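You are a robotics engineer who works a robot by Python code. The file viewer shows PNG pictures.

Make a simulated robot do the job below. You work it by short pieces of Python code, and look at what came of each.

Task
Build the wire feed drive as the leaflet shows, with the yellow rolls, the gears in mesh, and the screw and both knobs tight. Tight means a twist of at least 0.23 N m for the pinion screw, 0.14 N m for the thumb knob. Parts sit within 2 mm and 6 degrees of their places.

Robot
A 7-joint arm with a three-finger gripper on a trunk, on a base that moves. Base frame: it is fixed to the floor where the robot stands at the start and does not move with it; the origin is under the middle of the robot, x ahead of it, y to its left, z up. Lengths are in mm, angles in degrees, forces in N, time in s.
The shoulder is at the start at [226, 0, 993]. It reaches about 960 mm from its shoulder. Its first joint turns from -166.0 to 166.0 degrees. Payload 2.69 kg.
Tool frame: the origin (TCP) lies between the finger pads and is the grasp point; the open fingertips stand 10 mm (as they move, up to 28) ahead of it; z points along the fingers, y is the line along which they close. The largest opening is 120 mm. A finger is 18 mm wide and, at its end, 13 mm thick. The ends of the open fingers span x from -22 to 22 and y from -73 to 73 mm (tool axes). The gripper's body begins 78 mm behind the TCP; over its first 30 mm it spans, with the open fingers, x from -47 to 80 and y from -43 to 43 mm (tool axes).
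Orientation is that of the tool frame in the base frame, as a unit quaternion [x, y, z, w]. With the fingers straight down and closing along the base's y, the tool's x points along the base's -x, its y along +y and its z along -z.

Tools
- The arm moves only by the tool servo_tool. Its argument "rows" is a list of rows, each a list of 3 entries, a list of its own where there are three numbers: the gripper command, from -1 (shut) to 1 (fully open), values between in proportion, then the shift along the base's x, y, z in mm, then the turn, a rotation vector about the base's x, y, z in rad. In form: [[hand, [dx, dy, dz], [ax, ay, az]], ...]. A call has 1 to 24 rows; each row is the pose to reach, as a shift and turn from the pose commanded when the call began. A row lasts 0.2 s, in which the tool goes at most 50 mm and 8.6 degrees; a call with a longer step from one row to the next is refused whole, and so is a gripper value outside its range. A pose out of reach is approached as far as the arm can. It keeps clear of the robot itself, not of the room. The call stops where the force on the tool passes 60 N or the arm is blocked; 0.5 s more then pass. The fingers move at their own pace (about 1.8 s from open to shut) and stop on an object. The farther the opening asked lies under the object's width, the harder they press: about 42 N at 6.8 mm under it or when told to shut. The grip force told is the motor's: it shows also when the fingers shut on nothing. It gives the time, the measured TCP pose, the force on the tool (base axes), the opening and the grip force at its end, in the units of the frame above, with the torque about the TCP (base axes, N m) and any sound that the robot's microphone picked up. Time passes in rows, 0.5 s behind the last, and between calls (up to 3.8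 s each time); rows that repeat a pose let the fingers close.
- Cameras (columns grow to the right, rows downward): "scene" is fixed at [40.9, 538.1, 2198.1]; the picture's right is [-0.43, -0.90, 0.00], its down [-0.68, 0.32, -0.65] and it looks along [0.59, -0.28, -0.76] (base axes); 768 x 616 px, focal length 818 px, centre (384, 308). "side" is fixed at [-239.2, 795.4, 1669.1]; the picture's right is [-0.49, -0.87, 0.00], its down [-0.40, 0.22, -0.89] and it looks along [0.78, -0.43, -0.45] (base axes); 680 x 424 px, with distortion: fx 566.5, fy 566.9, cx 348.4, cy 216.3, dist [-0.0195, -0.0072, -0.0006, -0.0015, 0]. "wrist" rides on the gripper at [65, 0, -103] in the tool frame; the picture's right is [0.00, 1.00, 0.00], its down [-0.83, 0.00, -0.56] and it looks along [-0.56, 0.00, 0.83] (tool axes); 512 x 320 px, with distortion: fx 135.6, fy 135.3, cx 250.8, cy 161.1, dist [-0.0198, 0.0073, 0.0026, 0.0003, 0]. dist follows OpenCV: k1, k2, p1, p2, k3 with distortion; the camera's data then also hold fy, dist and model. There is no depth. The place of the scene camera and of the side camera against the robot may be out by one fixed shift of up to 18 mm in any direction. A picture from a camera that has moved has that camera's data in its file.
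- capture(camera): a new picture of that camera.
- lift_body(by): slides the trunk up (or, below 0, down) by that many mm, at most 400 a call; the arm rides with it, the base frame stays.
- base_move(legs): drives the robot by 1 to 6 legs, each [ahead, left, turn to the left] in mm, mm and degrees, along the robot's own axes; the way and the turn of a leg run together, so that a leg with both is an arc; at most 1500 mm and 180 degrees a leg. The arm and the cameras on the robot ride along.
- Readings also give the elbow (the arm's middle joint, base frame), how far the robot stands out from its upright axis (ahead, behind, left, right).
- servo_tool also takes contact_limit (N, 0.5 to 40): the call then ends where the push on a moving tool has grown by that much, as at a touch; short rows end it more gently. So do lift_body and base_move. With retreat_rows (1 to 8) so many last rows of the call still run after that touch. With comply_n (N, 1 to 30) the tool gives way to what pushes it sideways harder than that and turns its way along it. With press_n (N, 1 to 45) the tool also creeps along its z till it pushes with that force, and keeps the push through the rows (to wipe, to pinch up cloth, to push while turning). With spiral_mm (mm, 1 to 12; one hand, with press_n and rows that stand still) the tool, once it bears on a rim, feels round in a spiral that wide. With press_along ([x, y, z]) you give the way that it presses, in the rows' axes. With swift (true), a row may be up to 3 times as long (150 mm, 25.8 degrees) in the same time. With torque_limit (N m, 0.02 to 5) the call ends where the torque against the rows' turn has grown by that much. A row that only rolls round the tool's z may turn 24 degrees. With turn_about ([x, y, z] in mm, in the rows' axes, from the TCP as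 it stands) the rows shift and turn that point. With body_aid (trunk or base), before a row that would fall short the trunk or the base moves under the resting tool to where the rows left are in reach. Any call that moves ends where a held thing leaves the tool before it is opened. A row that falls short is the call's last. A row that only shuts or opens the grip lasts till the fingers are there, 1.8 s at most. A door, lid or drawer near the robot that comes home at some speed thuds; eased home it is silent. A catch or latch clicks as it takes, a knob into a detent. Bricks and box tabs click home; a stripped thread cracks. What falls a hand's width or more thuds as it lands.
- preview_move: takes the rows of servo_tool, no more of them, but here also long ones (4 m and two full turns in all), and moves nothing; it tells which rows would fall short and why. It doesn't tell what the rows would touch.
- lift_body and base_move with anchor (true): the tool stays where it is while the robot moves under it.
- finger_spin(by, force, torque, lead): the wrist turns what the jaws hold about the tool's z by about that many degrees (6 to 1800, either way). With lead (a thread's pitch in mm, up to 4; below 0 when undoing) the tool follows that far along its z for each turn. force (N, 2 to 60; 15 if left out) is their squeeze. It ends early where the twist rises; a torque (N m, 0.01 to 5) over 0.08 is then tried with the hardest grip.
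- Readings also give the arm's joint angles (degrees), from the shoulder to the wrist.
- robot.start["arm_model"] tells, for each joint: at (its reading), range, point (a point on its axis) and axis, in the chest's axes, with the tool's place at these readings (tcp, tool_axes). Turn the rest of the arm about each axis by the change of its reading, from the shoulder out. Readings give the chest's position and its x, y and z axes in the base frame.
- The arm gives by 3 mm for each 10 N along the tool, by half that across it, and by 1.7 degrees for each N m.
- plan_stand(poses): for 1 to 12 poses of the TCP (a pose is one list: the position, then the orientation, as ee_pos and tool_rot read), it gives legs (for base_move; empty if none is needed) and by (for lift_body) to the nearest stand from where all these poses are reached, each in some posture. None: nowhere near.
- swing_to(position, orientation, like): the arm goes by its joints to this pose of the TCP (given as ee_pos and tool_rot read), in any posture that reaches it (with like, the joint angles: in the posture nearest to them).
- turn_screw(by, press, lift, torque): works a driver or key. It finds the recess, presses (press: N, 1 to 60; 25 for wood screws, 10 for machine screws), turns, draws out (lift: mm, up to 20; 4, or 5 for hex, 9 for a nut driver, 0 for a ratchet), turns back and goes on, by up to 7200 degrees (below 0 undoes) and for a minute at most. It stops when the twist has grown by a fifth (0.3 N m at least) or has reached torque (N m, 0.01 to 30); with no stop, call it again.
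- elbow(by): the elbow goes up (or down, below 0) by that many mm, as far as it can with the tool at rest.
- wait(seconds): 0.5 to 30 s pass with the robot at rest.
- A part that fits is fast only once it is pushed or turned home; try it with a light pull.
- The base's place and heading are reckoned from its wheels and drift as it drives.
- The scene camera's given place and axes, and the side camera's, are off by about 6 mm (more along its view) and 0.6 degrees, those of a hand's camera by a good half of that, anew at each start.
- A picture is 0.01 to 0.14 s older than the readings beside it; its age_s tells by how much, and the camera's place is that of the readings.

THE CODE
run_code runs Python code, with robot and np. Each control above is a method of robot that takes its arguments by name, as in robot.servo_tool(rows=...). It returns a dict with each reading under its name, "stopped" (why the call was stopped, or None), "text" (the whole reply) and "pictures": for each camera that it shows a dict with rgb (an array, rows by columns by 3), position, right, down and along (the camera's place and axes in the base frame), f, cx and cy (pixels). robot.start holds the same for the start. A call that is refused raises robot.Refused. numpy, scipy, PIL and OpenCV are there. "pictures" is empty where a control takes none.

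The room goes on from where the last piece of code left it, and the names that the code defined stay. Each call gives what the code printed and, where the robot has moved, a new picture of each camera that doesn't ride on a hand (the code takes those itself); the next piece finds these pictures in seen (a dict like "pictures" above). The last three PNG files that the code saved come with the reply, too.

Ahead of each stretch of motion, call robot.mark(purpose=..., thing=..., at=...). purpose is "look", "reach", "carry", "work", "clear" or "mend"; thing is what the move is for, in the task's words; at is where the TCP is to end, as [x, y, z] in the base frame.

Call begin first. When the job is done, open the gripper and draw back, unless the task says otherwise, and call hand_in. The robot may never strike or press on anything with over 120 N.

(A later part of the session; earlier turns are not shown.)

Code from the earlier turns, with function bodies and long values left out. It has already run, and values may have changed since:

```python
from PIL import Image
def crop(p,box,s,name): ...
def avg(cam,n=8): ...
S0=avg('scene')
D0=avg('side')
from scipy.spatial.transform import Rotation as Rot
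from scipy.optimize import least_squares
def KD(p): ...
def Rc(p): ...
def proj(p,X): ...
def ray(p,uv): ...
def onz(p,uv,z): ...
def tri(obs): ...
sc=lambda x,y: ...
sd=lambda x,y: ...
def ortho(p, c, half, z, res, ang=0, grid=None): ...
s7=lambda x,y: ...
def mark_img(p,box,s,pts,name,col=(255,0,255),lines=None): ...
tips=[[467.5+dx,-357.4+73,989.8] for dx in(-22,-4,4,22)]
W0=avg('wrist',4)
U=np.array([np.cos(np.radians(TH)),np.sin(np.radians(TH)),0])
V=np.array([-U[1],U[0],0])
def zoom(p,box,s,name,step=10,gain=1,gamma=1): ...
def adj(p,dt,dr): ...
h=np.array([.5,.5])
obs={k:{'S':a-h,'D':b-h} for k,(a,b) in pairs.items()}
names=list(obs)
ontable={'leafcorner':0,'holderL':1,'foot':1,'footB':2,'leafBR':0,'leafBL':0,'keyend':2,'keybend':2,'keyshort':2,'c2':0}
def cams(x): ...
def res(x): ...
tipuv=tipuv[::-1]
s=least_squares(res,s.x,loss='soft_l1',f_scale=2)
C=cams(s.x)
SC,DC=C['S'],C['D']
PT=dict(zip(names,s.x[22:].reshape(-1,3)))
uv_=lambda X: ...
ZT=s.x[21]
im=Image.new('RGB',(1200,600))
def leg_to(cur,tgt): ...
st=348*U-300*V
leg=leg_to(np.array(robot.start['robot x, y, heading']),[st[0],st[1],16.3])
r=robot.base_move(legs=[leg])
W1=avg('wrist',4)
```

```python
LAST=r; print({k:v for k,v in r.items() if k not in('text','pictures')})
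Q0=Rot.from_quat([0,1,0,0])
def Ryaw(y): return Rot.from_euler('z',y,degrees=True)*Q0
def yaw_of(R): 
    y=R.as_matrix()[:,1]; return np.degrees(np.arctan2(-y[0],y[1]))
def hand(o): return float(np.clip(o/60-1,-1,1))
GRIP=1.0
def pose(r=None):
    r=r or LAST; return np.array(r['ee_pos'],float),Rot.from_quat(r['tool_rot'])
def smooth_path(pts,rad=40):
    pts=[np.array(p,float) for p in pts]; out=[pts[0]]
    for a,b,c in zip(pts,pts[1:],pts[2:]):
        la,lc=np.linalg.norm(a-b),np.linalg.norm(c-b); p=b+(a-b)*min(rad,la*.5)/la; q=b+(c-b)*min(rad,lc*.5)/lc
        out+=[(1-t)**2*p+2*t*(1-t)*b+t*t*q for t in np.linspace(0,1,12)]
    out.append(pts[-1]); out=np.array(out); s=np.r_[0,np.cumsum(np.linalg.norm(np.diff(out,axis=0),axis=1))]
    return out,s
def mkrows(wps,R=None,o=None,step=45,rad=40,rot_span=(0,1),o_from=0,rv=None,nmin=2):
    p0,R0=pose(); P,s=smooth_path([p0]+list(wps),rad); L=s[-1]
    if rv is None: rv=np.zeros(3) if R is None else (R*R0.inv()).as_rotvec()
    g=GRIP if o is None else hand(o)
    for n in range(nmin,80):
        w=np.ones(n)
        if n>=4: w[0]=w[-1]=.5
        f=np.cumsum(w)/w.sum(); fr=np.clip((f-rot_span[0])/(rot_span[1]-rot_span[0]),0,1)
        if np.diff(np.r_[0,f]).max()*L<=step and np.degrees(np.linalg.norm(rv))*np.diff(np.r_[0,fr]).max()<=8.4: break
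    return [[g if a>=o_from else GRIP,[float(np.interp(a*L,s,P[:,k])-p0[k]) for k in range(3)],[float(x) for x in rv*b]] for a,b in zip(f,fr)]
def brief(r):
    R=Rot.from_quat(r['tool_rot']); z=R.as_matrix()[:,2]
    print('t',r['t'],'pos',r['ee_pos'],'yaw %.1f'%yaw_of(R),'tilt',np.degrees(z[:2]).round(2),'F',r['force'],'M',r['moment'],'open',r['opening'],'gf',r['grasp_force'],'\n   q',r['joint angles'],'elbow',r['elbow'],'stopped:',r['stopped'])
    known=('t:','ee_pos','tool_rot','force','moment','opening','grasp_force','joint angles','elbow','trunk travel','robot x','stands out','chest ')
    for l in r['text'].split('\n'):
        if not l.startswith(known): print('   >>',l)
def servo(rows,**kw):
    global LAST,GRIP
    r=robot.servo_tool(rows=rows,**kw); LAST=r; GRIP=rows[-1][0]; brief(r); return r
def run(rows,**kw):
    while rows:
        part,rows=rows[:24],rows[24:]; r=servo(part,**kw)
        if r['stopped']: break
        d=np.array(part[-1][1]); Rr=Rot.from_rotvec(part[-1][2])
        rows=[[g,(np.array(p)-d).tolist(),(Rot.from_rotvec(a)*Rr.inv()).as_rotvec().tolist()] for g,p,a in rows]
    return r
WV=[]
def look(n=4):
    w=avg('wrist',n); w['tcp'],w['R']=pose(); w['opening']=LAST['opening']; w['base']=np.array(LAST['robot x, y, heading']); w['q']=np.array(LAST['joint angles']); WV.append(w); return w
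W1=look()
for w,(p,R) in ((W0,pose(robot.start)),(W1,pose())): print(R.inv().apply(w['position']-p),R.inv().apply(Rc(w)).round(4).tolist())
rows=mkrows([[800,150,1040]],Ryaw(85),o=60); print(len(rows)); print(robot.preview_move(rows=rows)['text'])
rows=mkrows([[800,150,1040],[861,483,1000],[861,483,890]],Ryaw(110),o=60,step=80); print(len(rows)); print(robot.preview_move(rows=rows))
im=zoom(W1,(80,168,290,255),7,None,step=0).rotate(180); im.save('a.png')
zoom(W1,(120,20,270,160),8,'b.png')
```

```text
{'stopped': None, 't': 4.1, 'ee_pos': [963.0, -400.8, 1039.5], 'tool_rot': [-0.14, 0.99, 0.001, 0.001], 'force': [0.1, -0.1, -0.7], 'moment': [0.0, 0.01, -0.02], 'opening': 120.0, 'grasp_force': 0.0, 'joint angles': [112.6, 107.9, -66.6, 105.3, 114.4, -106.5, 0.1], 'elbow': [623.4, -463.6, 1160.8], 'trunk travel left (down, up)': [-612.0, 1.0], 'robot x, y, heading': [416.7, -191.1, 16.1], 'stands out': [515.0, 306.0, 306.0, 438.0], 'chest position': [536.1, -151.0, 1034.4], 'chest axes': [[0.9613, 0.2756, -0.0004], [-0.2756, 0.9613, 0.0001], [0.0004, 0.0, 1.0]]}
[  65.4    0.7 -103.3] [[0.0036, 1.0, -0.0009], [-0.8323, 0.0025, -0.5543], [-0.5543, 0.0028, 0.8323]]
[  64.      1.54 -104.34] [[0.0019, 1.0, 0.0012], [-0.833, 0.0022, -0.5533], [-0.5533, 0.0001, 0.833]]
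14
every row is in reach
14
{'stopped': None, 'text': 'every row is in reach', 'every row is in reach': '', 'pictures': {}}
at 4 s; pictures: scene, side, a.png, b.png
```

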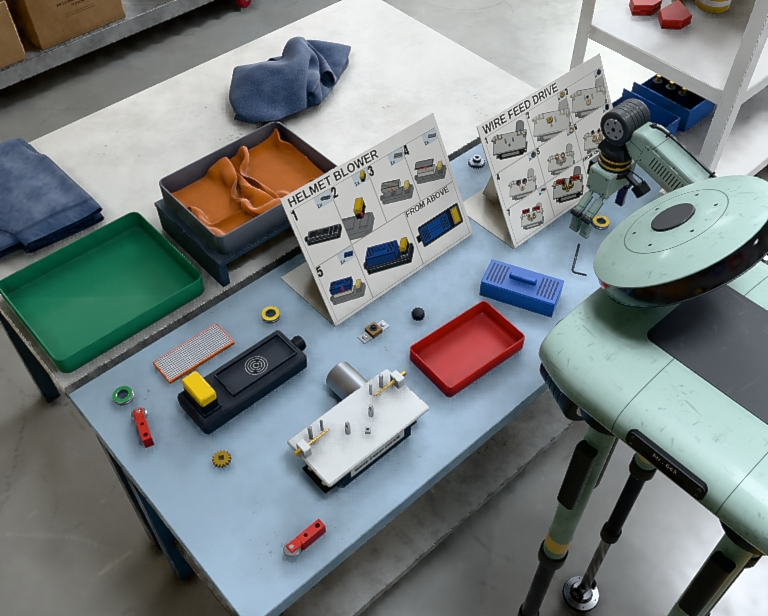

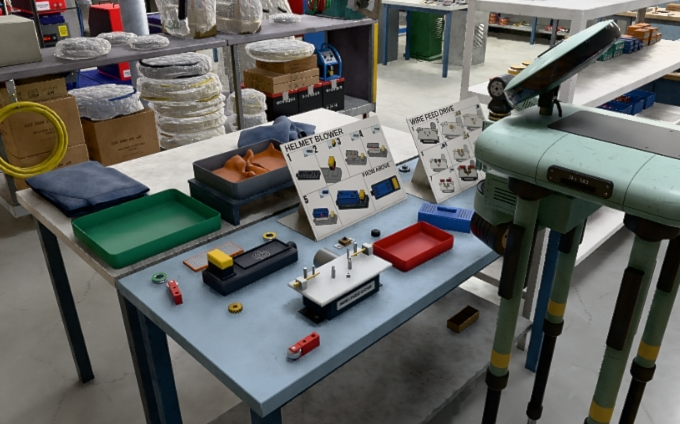

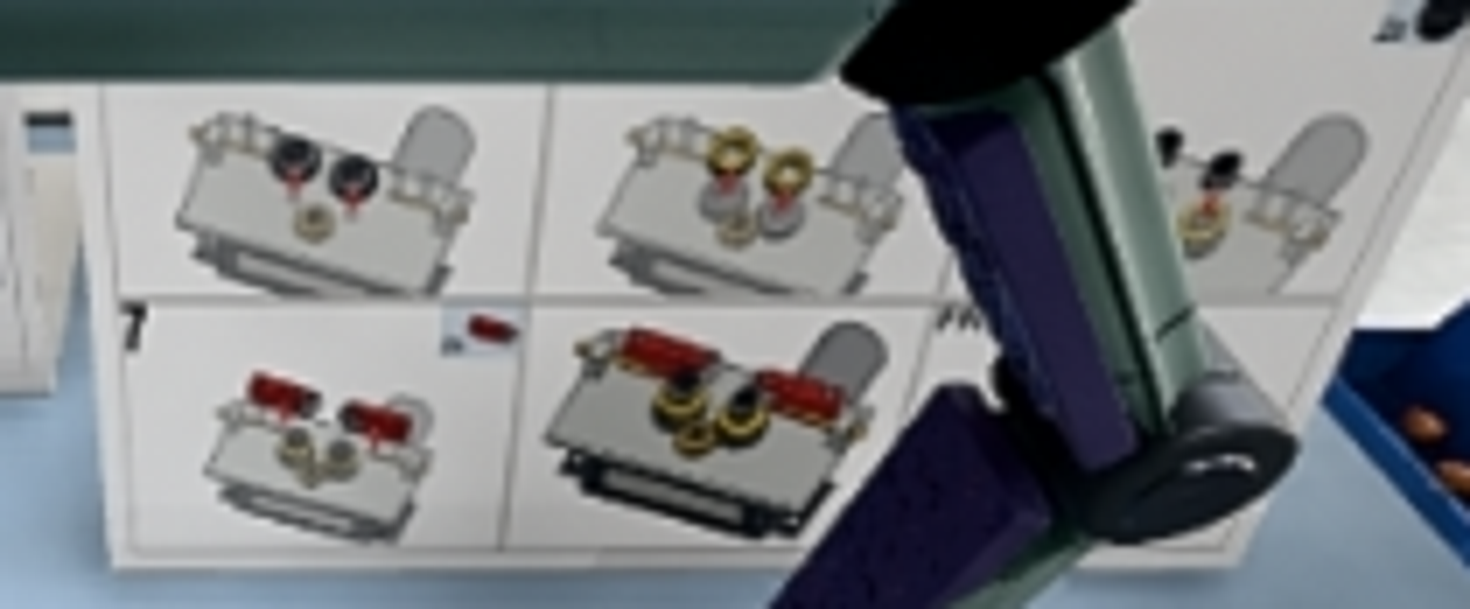

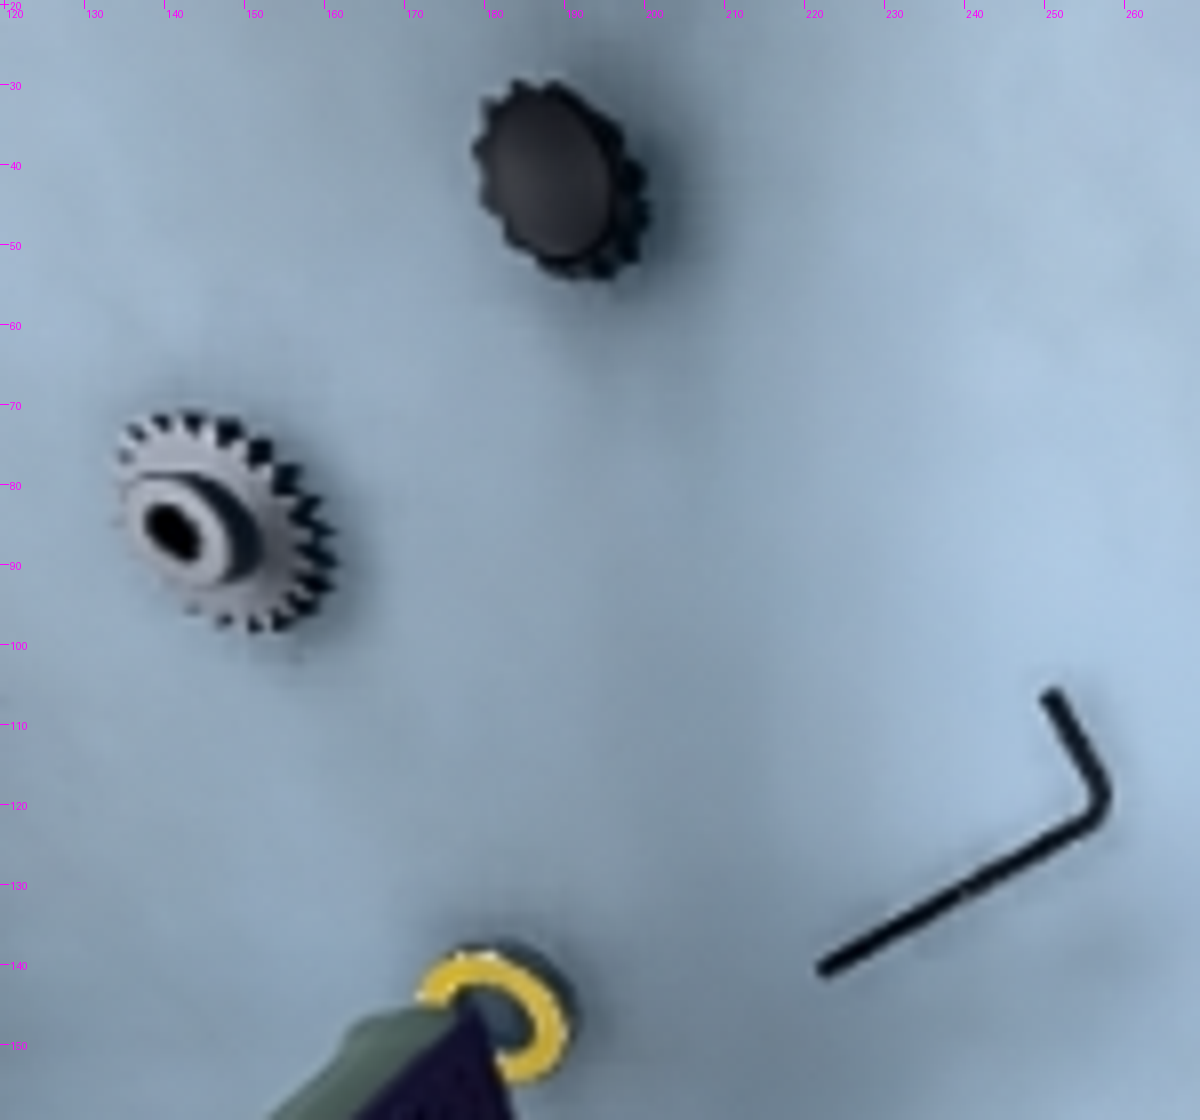

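```python
robot.mark(purpose='reach',thing='pinion',at=[861,483,893])
run(mkrows([[850,-50,1040],[800,200,1035]],Ryaw(90),o=56))
W2=look(); zoom(W2,(0,0,512,320),3,'a.png',step=50)
print(W2['R'].inv().apply(W2['position']-W2['tcp']),W2['R'].inv().apply(Rc(W2)).round(4).tolist())
```

```text
t 7.6 pos [799.9, 200.5, 1035.2] yaw 89.7 tilt [ 0.08 -0.24] F [-0.2, -0.5, 0.4] M [0.01, 0.02, 0.02] open 55.6 gf 0.1 
   q [20.3, 114.1, -64.9, 117.5, 123.3, -99.1, 31.5] elbow [958.6, -115.3, 1197.6] stopped: None
   >> joints allow a turn about the tool's z of: [140.0, -210.0]
[  64.84   -0.51 -103.73] [[0.0052, 1.0, -0.0001], [-0.8303, 0.0043, -0.5572], [-0.5572, 0.003, 0.8304]]
at 8 s; pictures: scene, side, a.png
```

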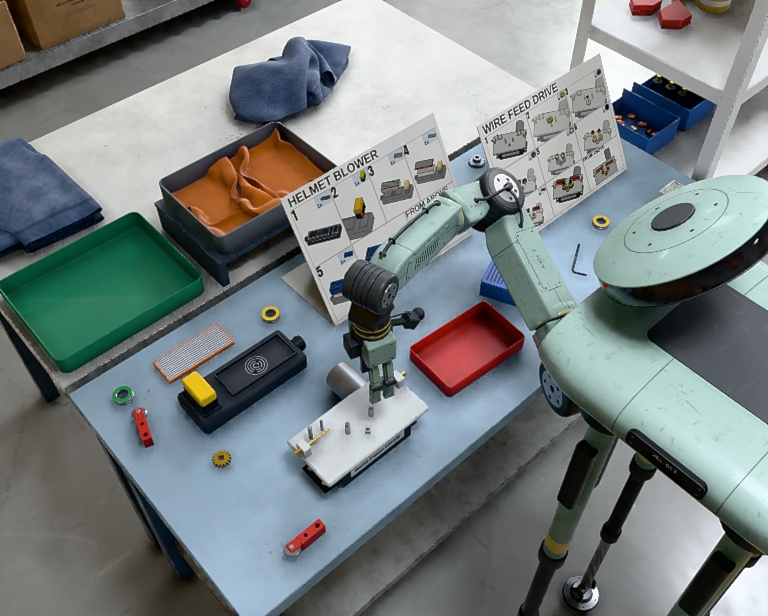

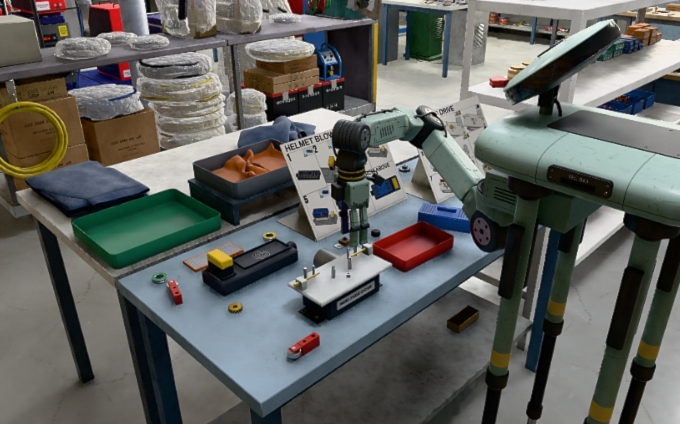

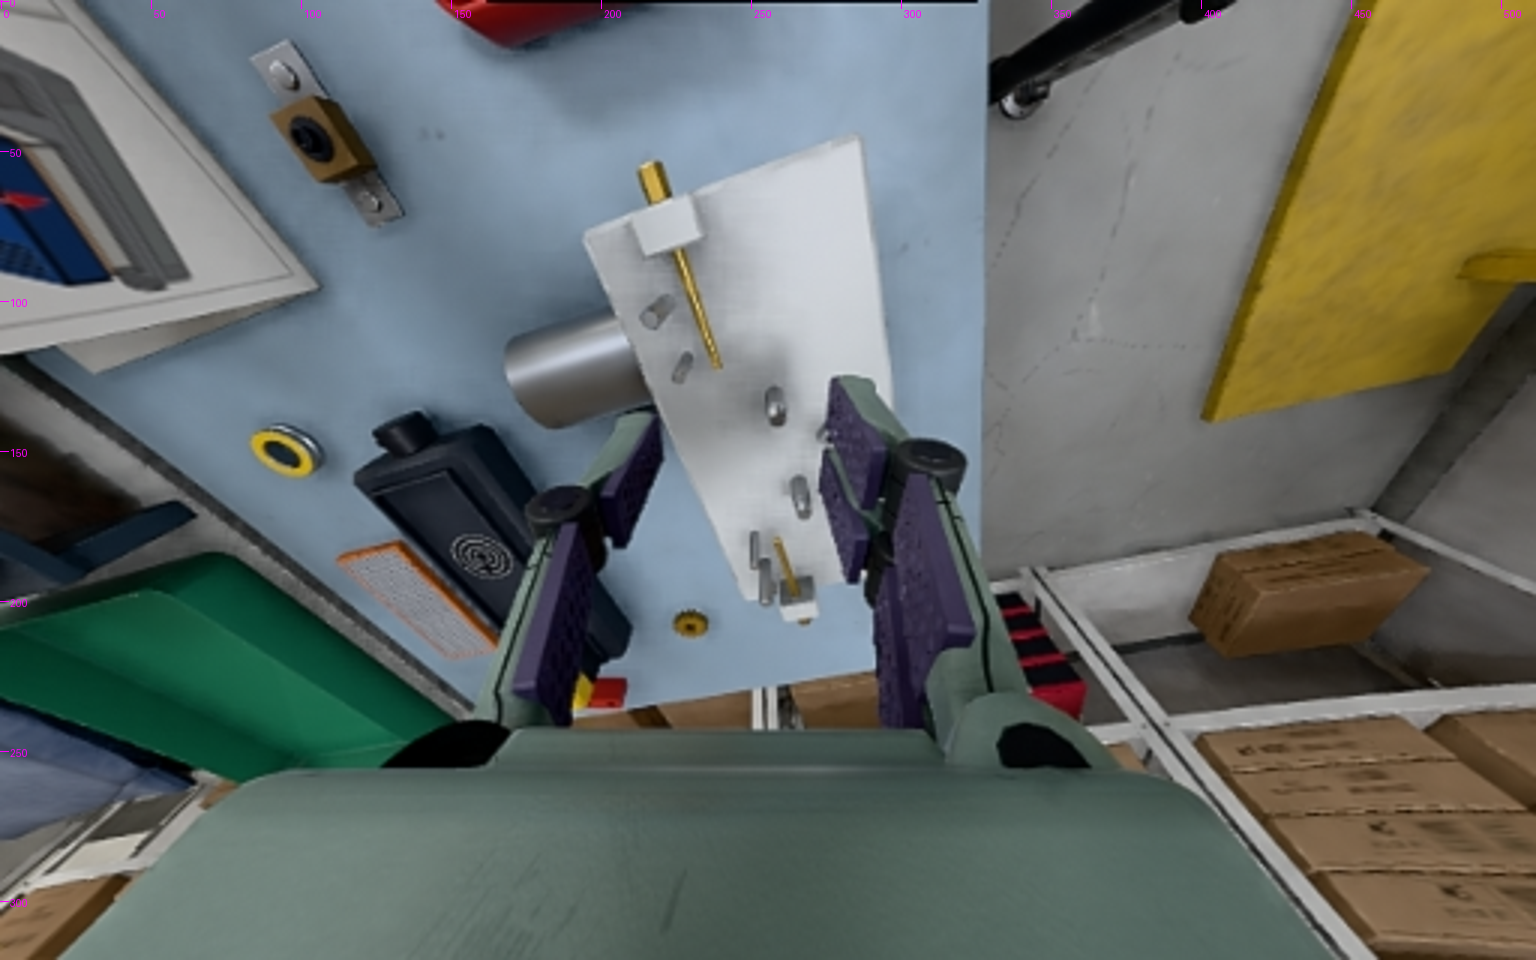

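```python
S2=avg('scene',4); D2=avg('side',4)
zoom(W2,(185,35,310,150),10,'a.png')
zoom(W2,(185,115,310,220),10,'b.png',gamma=.8)
zoom(W2,(70,5,150,105),10,'c.png',gamma=.7)
```

```text
at 8 s; pictures: a.png, b.png, c.png
```

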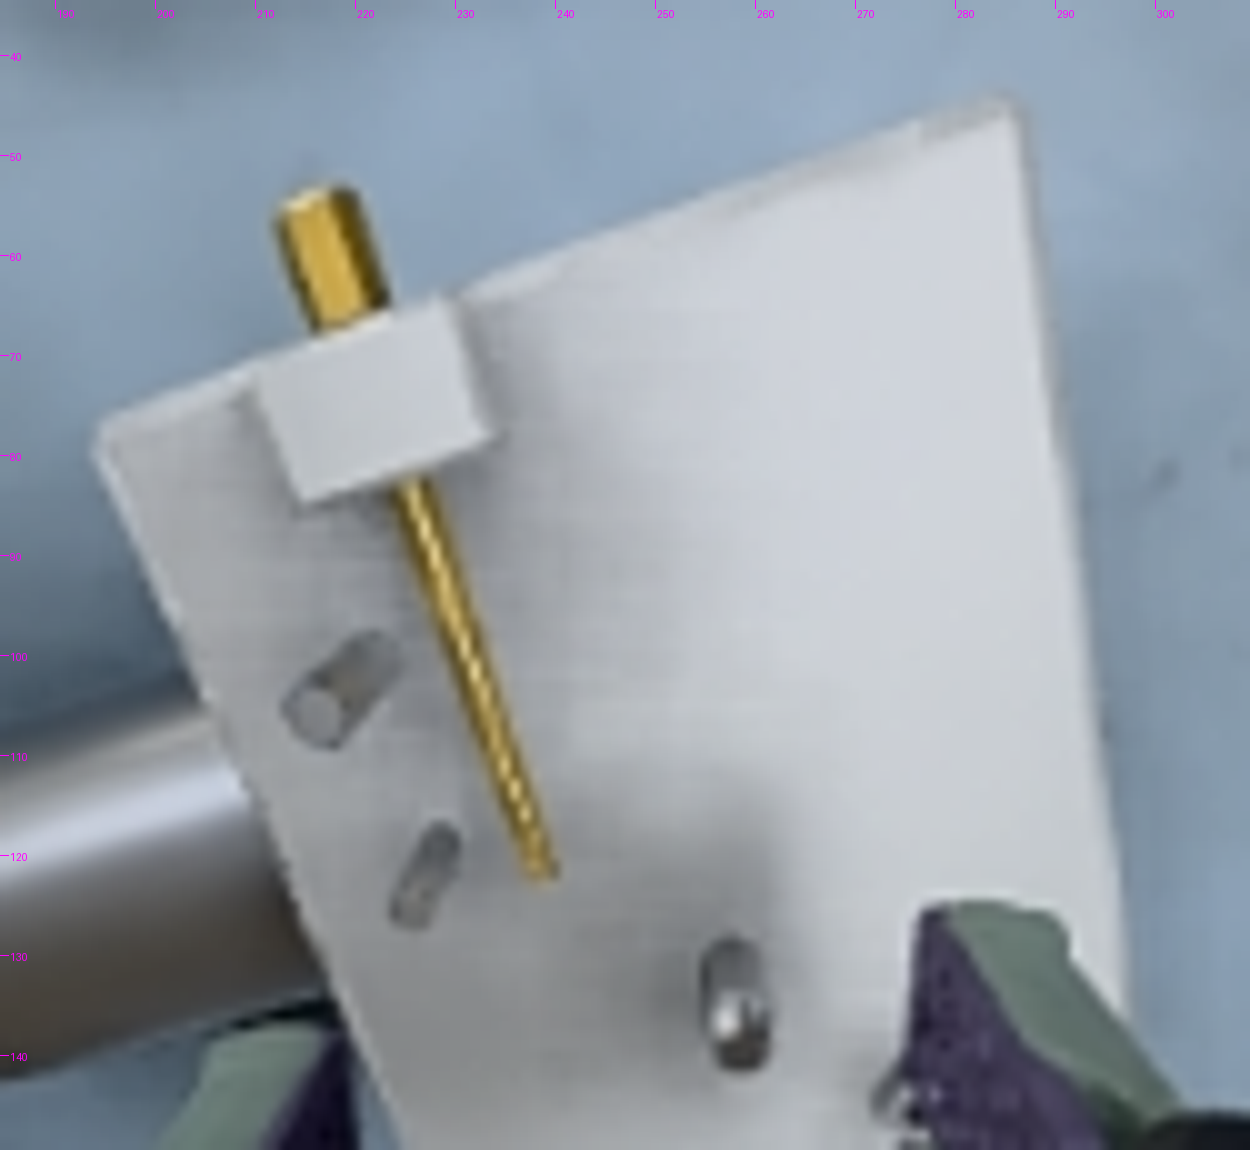

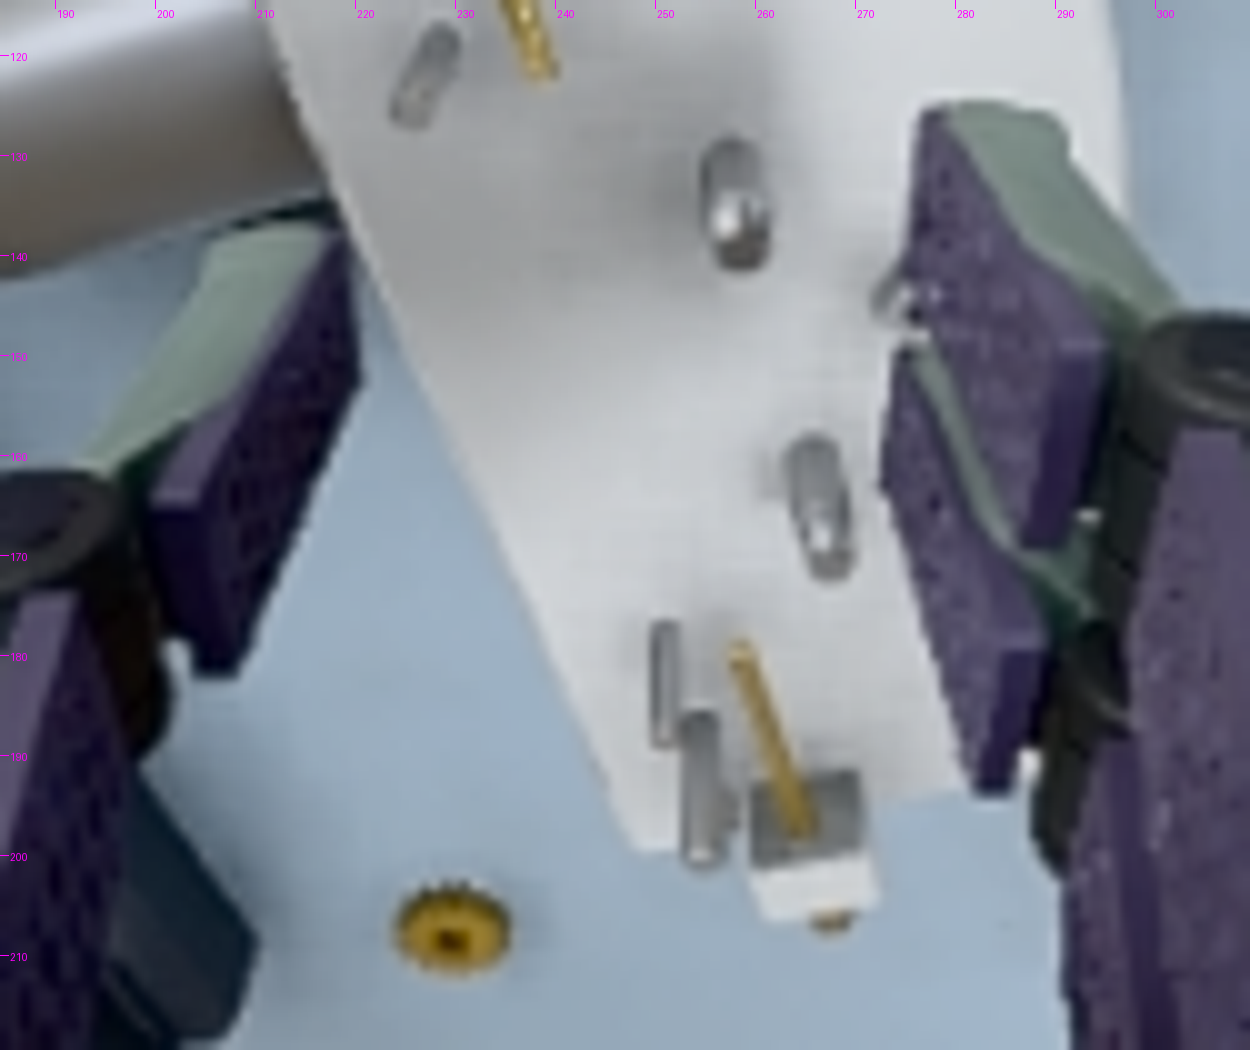

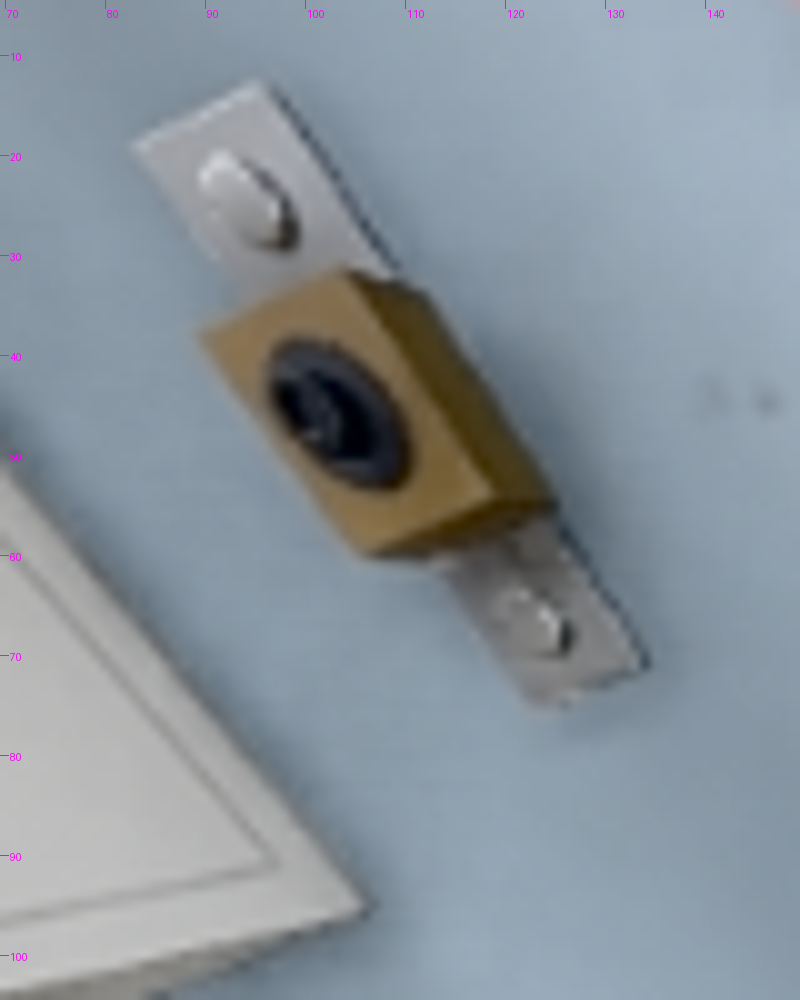

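```python
zoom(W1,(295,122,375,220),11,'a.png',gamma=.7)
zoom(W0,(295,122,375,220),11,'b.png',gamma=.6)
im=Image.new('RGB',(1500,900)); im.paste(zoom(S2,(355,355,415,420),12,None),(0,0)); im.paste(zoom(D2,(325,195,385,265),12,None),(750,0)); im.save('c.png')
```

```text
at 8 s; pictures: a.png, b.png, c.png
```

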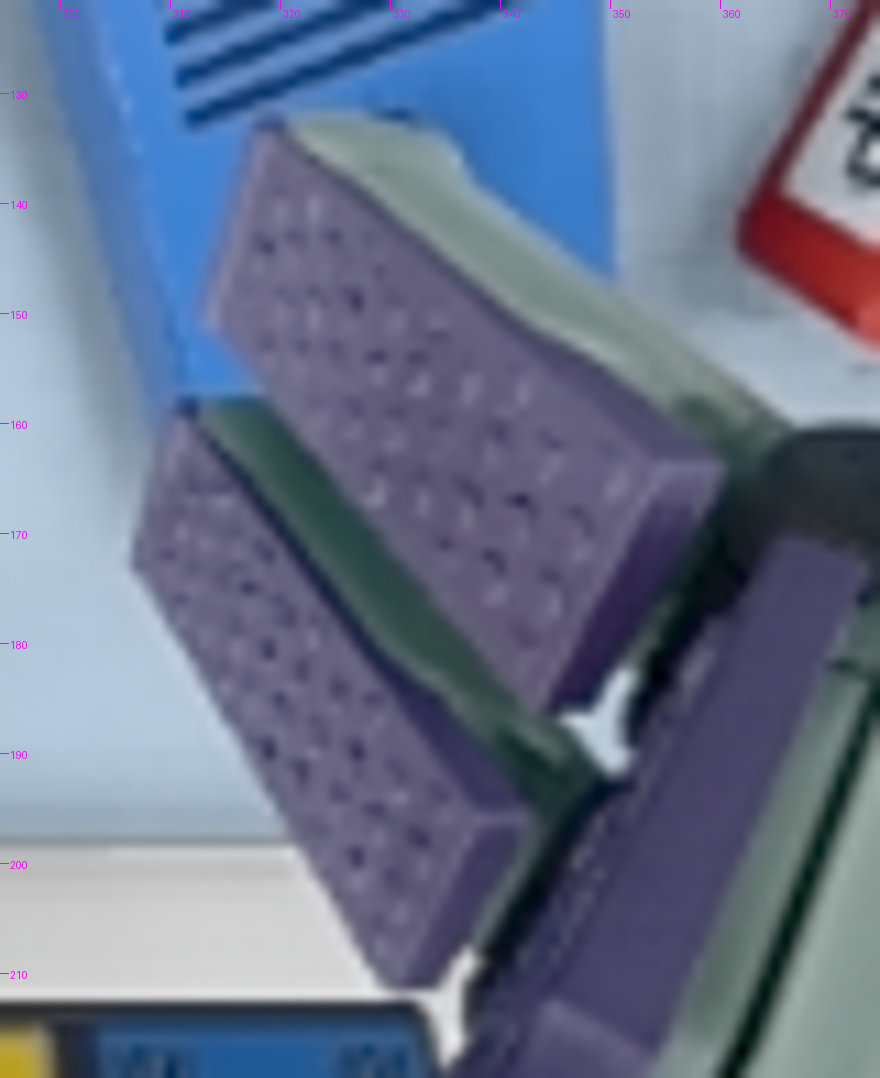

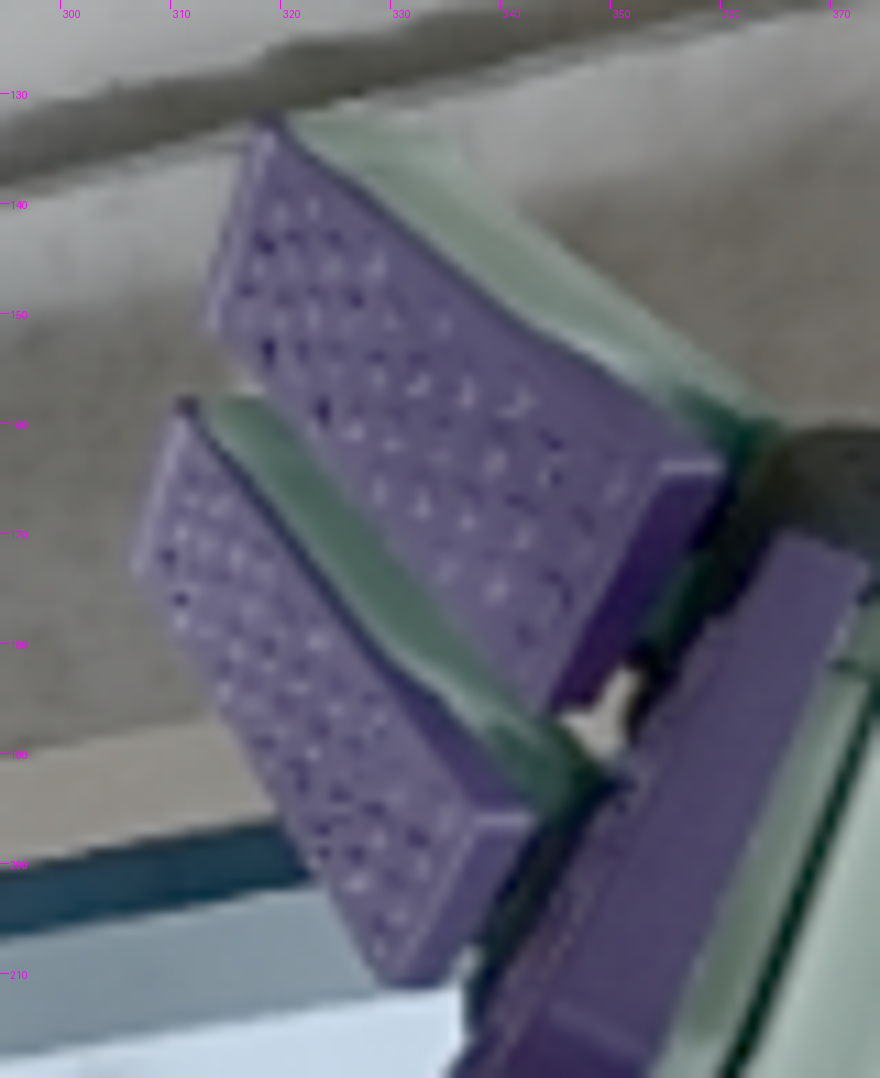

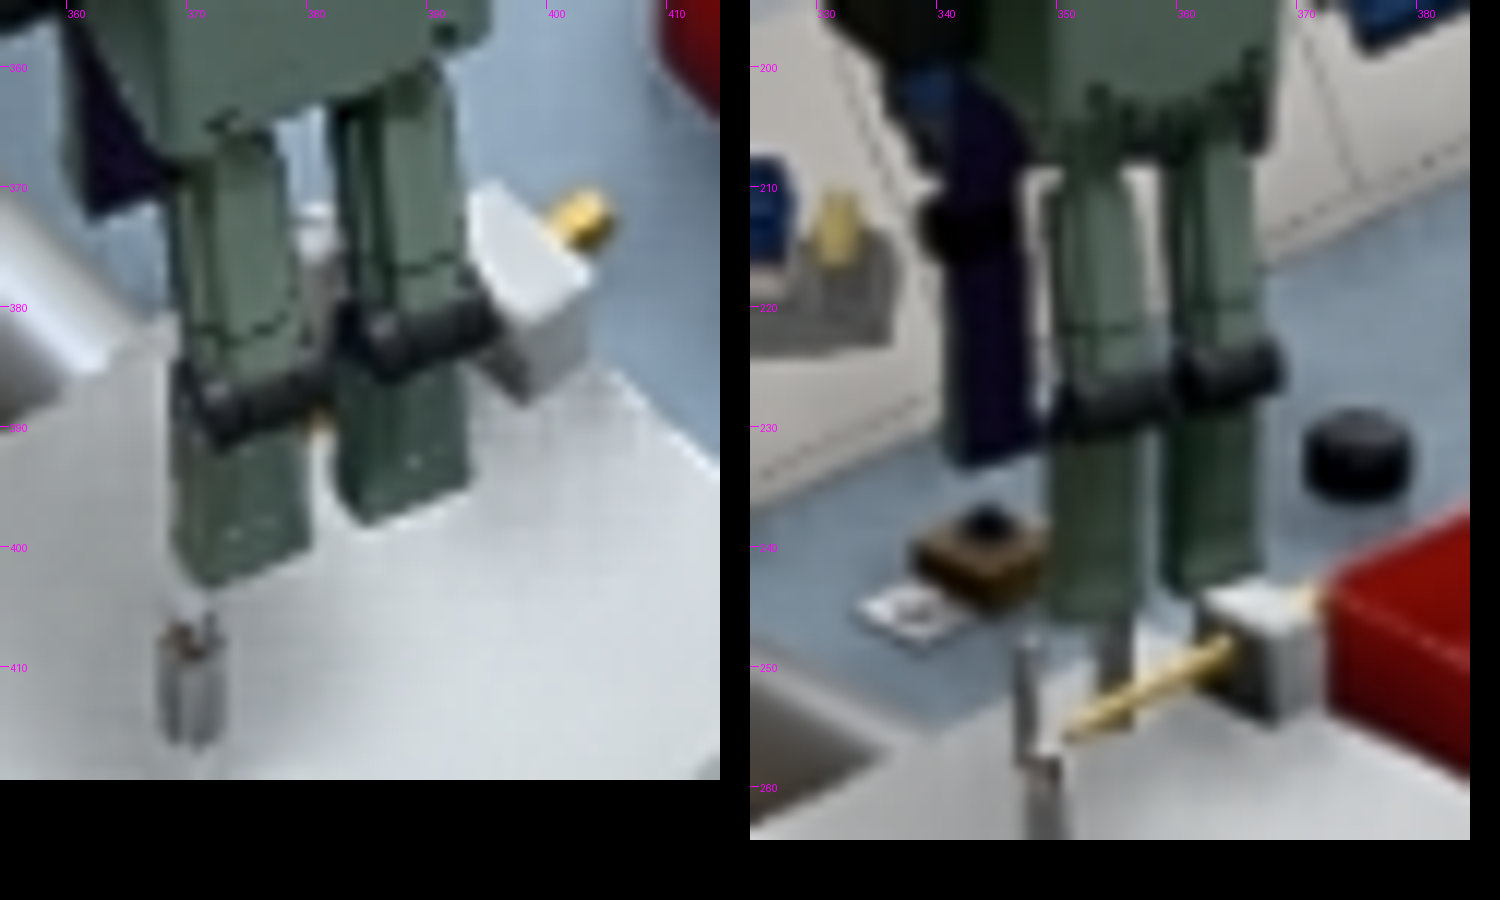

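```python
W0['tcp'],W0['R']=pose(robot.start); W0['opening']=120
INTR={k:W0[k] for k in('f','fy','cx','cy','dist')}
a0=np.arctan2(.5547,.832); MR0=np.array([[0,1,0],[-np.cos(a0),0,-np.sin(a0)],[-np.sin(a0),0,np.cos(a0)]]); MP0=np.array([65,0,-103.3])
def toolcam(m,w=None):
    q=dict(INTR); q['position']=MP0+m[:3]; q['right'],q['down'],q['along']=MR0@Rot.from_rotvec(np.radians(m[3:])).as_matrix().T
    if w is not None: q['rgb']=w['rgb']
    return q
def placecam(c,t,R):
    q=dict(c); q['position']=t+R.apply(c['position']); q['right'],q['down'],q['along']=R.apply(Rc(c)); return q
VIEWS={'W0':(W0,0),'W1':(W1,1),'W2':(W2,1)}
OBS={k:{('W0' if c=='W' else c):uv for c,uv in o.items()} for k,o in obs.items()}
def add(view,d):
    for k,uv in d.items(): OBS.setdefault(k,{})[view]=np.array(uv,float)
add('S',{'pinion':(221,457.3),'roll1':(270.1,312.7),'plateBR':sc(703,415)-h,'wireR':sc(626,573)-h,'wireL':sc(356,775)-h,'blkR1':sc(771,493)-h,'blkR2':sc(722,444)-h,'blkL1':sc(249,884)-h,'blkL2':sc(199,834)-h,'wood1':sc(621,203)-h,'wood2':sc(570,170)-h,'wood3':sc(625,128)-h,'wood4':sc(675,173)-h})
add('D',{'wireR':sd(652,291)-h,'wireL':sd(400,424)-h})
add('W1',{'keyend':(221.8,141),'keyshort':(250.5,105.7),'gear1':(141.3,85.8),'knob2':(187.3,41),'roll2':(180.9,146.6),'leafBL':(274.3,173.8)})
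add('W2',{'plateFR':(286,45.7),'plateBR':(194.6,79),'plateBL':(247.8,199.9),'pinR1':(216.3,106),'pinR2':(225.5,125),'postR':(258.6,138.3),'postL':(267.5,170.6),'pinL2':(251,188.2),'pinL1':(254.7,199.6),'pinion':(229.5,208.3),'wireR':(238.8,122.7),'wireL':(258.3,179.2),
 'blkR1':(233.8,78),'blkR2':(214.6,85.2),'blkL1':(271.3,200),'blkL2':(259.3,201.6),'screw':(101.2,45.8),'leafcorner':(106.6,95.3),'holderL':(134.3,71),'wood1':(119,54),'wood2':(105.5,60),'wood3':(89.3,38),'wood4':(104.2,31.3),'roll1':(94.2,150.8)})
OBS['wood1'].pop('S'); OBS.pop('wood1')
# pad corners: (opening, side, x index, level(0 tip,1 root), uv)
PADS=[(120,-1,9,0,(179.5,145.5)),(120,-1,-9,0,(184.3,161.5)),(120,-1,9,1,(144.8,180.8)),(120,-1,-9,1,(154.7,199.2)),
(120,1,22,0,(317.7,132.3)),(120,1,4,0,(312.7,151)),(120,1,-4,0,(310.4,157.8)),(120,1,-22,0,(306.3,172.6)),(120,1,22,1,(354.5,163.6)),(120,1,4,1,(343.3,186.6)),(120,1,-4,1,(338,195.7)),(120,1,-22,1,(329.6,211.5)),
(55.6,-1,9,0,(219.3,137)),(55.6,-1,-9,0,(220.6,152.7)),(55.6,-1,9,1,(204.3,165)),(55.6,-1,-9,1,(208.1,182.2)),(55.6,1,22,0,(276.5,125)),(55.6,1,-4,0,(274,149)),(55.6,1,-22,0,(272.5,163.3)),(55.6,1,22,1,(290,149)),(55.6,1,4,1,(286.5,169)),(55.6,1,-4,1,(284.7,179.3)),(55.6,1,-22,1,(281.8,194))]
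TOOLOBS=[('S','W0',(-dx,72,8.5),uv) for dx,uv in zip((-22,-4,4,22),tipuv)]
PAR={'m':np.zeros(6),'S':np.r_[s.x[0:3],s.x[3:6]],'D':np.r_[s.x[6:9],s.x[9:12]],'sh':s.x[18:21],'zt':np.array([ZT]),'fing':np.array([9.,13,32,10,0])}
CUR=1
def tipz(o,f=None):
    f=PAR['fing'] if f is None else f
    return f
def standT(P,i,t,R):
    if i==CUR: return t,R
    d=P['st%d'%i]; Rz=Rot.from_euler('z',d[2],degrees=True); c=np.array([800,0,0.]); return Rz.apply(t-c)+c+[d[0],d[1],0],Rz*R
def vpose(P,v):
    w,i=VIEWS[v]; e=P['e'+v]; return standT(P,i,w['tcp']+e[:3],Rot.from_rotvec(np.radians(e[3:]))*w['R'])
def getcams(P):
    C={'S':adj(S0,P['S'][:3]+P['sh'],P['S'][3:]),'D':adj(D0,P['D'][:3]+P['sh'],P['D'][3:])}
    for v,(w,i) in VIEWS.items(): C[v]=placecam(toolcam(P['m'],w),*vpose(P,v))
    return C
EXTRA=[]
def resid(P,rep=False):
    C=getcams(P); r=[]
    for c in C:
        ks=[k for k in OBS if c in OBS[k] and 'X'+k in P]
        if not ks: continue
        e=proj(C[c],np.array([P['X'+k] for k in ks]))-np.array([OBS[k][c] for k in ks]); r+=list(e.ravel()/.4)
        if rep: print(c,'rms %.2f'%np.sqrt((e**2).mean()),[(k,x.round(1).tolist()) for k,x in zip(ks,e) if abs(x).max()>.8])
    for k,dz in ontable.items():
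        if 'X'+k in P: r.append((P['X'+k][2]-P['zt'][0]-dz)/1)
    f=P['fing']; tc=toolcam(P['m'])
    xs={9:f[0],-9:-f[0],22:f[1]+f[0],4:f[1]-f[0],-4:f[0]-f[1],-22:-f[0]-f[1]}
    e=proj(tc,np.array([[xs[x],sg*(o/2+f[4]),P['tz%g'%o][0]-l*f[2]] for o,sg,x,l,uv in PADS]))-np.array([p[4] for p in PADS]); r+=list(e.ravel()/.5)
    if rep: print('pads rms %.2f'%np.sqrt((e**2).mean()))
    r+=[(f[0]-9)/.5,(f[1]-13)/.5,f[4]/.3,(P['tz120'][0]-10)/.6]
    for c,v,X,uv in TOOLOBS:
        t,R=vpose(P,v); r+=list((proj(C[c],t+R.apply(X))-uv)/1.5)
    r+=list(P['m']/[2.5,2.5,2.5,.3,.3,.3])+list(P['S']/[5,5,5,.4,.4,.4])+list(P['D']/[5,5,5,.4,.4,.4])+list(P['sh']/10)
    for v in VIEWS: r+=list(P['e'+v]/[.5,.5,.5,.13,.13,.13])
    for k in P:
        if k.startswith('st'): r+=list(P[k]/[8,8,.6])
    for fn in EXTRA: r+=list(fn(P))
    return np.array(r)
def solve(show=()):
    global PAR,CAM,TC
    for v,(w,i) in VIEWS.items():
        PAR.setdefault('e'+v,np.zeros(6))
        if i!=CUR: PAR.setdefault('st%d'%i,np.zeros(3))
    for p in PADS: PAR.setdefault('tz%g'%p[0],np.array([20.]))
    C=getcams(PAR)
    for k,o in OBS.items():
        if 'X'+k not in PAR and len(o)>=2: PAR['X'+k]=tri([(C[c],uv) for c,uv in o.items()])[0]
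    keys=list(PAR); idx=np.cumsum([0]+[len(PAR[k]) for k in keys]); un=lambda x:{k:x[a:b] for k,a,b in zip(keys,idx,idx[1:])}
    s=least_squares(lambda x:resid(un(x)),np.concatenate([PAR[k] for k in keys]),loss='soft_l1',f_scale=2,max_nfev=25)
    PAR=un(s.x); sdv=un(np.sqrt(np.abs(np.diag(np.linalg.pinv(s.jac.T@s.jac))))); resid(PAR,True); CAM=getcams(PAR); TC=toolcam(PAR['m'])
    for k in keys:
        if (k[0]!='X' and k not in('S','D','sh')) or k[1:] in show: print(k,PAR[k],'+-',sdv[k])
solve(('pinion','shaft','postL','postR','pinL1','pinL2','pinR1','pinR2','plateFR','plateBR','plateBL','screw','wood2','wood3','wood4','gear1','knob2','roll2','roll1'))
```

```text
S rms 0.22 [('leafBL', [-0.9, 0.2])]
D rms 0.22 []
W0 rms 0.27 []
W1 rms 0.36 [('leafBL', [-0.8, -0.8])]
W2 rms 0.26 [('postR', [0.0, 1.1])]
pads rms 0.57
m [-1.4   3.21  3.75 -0.07  0.26 -0.23] +- [0.44 0.35 0.94 0.12 0.13 0.12]
zt [859.3] +- [1.62]
fing [  8.52  12.93  47.77 522.83   1.02] +- [0.13 0.15 0.46 0.   0.32]
eW0 [-0.01 -0.    0.18 -0.15 -0.14 -0.01] +- [0.5  0.5  0.5  0.12 0.13 0.13]
st0 [-2.73 -0.31 -0.21] +- [1.61 2.06 0.2 ]
eW1 [ 0.08  0.1  -0.42  0.    0.01 -0.06] +- [0.49 0.5  0.54 0.13 0.13 0.13]
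eW2 [-0.04 -0.12  0.18  0.    0.04  0.02] +- [0.49 0.5  0.49 0.12 0.12 0.11]
tz120 [9.82] +- [0.6]
tz55.6 [26.71] +- [0.7]
XplateFR [755.02 108.74 929.01] +- [0.68 0.79 1.35]
XplateBL [801.92 374.66 929.09] +- [1.12 1.38 1.55]
Xshaft [755.44 234.42 941.41] +- [0.89 1.05 1.42]
XpostL [770.04 267.78 963.48] +- [0.8  1.09 1.4 ]
XpostR [785.56 213.55 964.2 ] +- [0.69 1.01 1.4 ]
XpinL1 [789.86 332.26 966.87] +- [0.92 1.26 1.42]
XpinL2 [796.44 307.4  962.97] +- [0.87 1.21 1.45]
XpinR2 [829.05 194.31 962.52] +- [0.7  0.92 1.42]
XpinR1 [837.   169.04 967.47] +- [0.71 0.85 1.41]
Xscrew [1014.8   101.6   878.84] +- [2.15 1.16 2.67]
Xgear1 [ 969.77 -587.84  878.53] +- [1.48 2.09 2.61]
Xknob2 [ 888.74 -516.34  873.25] +- [1.05 1.29 1.97]
Xroll2 [1077.11 -524.81  870.87] +- [2.27 1.87 2.83]
Xpinion [862.57 489.18 864.32] +- [1.44 1.81 2.02]
Xroll1 [1151.71  282.05  868.16] +- [2.51 1.55 2.55]
XplateBR [868.14 142.36 932.51] +- [1.38 0.88 3.03]
Xwood2 [1023.26  117.62  873.08] +- [3.59 1.27 4.53]
Xwood3 [1031.37   92.36  872.78] +- [4.62 1.64 5.57]
Xwood4 [1006.31   84.81  871.84] +- [5.43 2.01 7.14]
at 8 s; pictures: none, as the robot has not moved
```

```python
robot.mark(purpose='reach',thing='pinion',at=[863,489,889])
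run(mkrows([[862.5,489,1025],[862.5,489,918]],Ryaw(110),o=50,rad=80))
W3=look(); zoom(W3,(0,0,512,320),3,'a.png',step=50)
print(W3['R'].inv().apply(W3['position']-W3['tcp']),W3['R'].inv().apply(Rc(W3)).round(4).tolist())
def wcam(w): return placecam(toolcam(PAR['m'],w),w['tcp'],w['R'])
ortho(wcam(W3),(862,489),30,867,1/14,grid=10).save('b.png')
zoom(W3,(215,105,285,170),14,'c.png')
```

```text
t 10.0 pos [862.3, 488.2, 918.1] yaw 110.1 tilt [ 0.25 -0.04] F [0.1, -0.1, 0.6] M [-0.03, -0.02, -0.01] open 49.7 gf 0.1 
   q [-24.2, 102.5, -91.5, 57.7, 101.2, -95.5, -11.9] elbow [879.4, 129.7, 1110.5] stopped: None
   >> joints allow a turn about the tool's z of: [190.0, -160.0]
[  63.76   -0.89 -102.66] [[0.0041, 1.0, -0.0008], [-0.8312, 0.003, -0.5559], [-0.5559, 0.0029, 0.8312]]
at 10 s; pictures: scene, side, a.png, b.png, c.png
```

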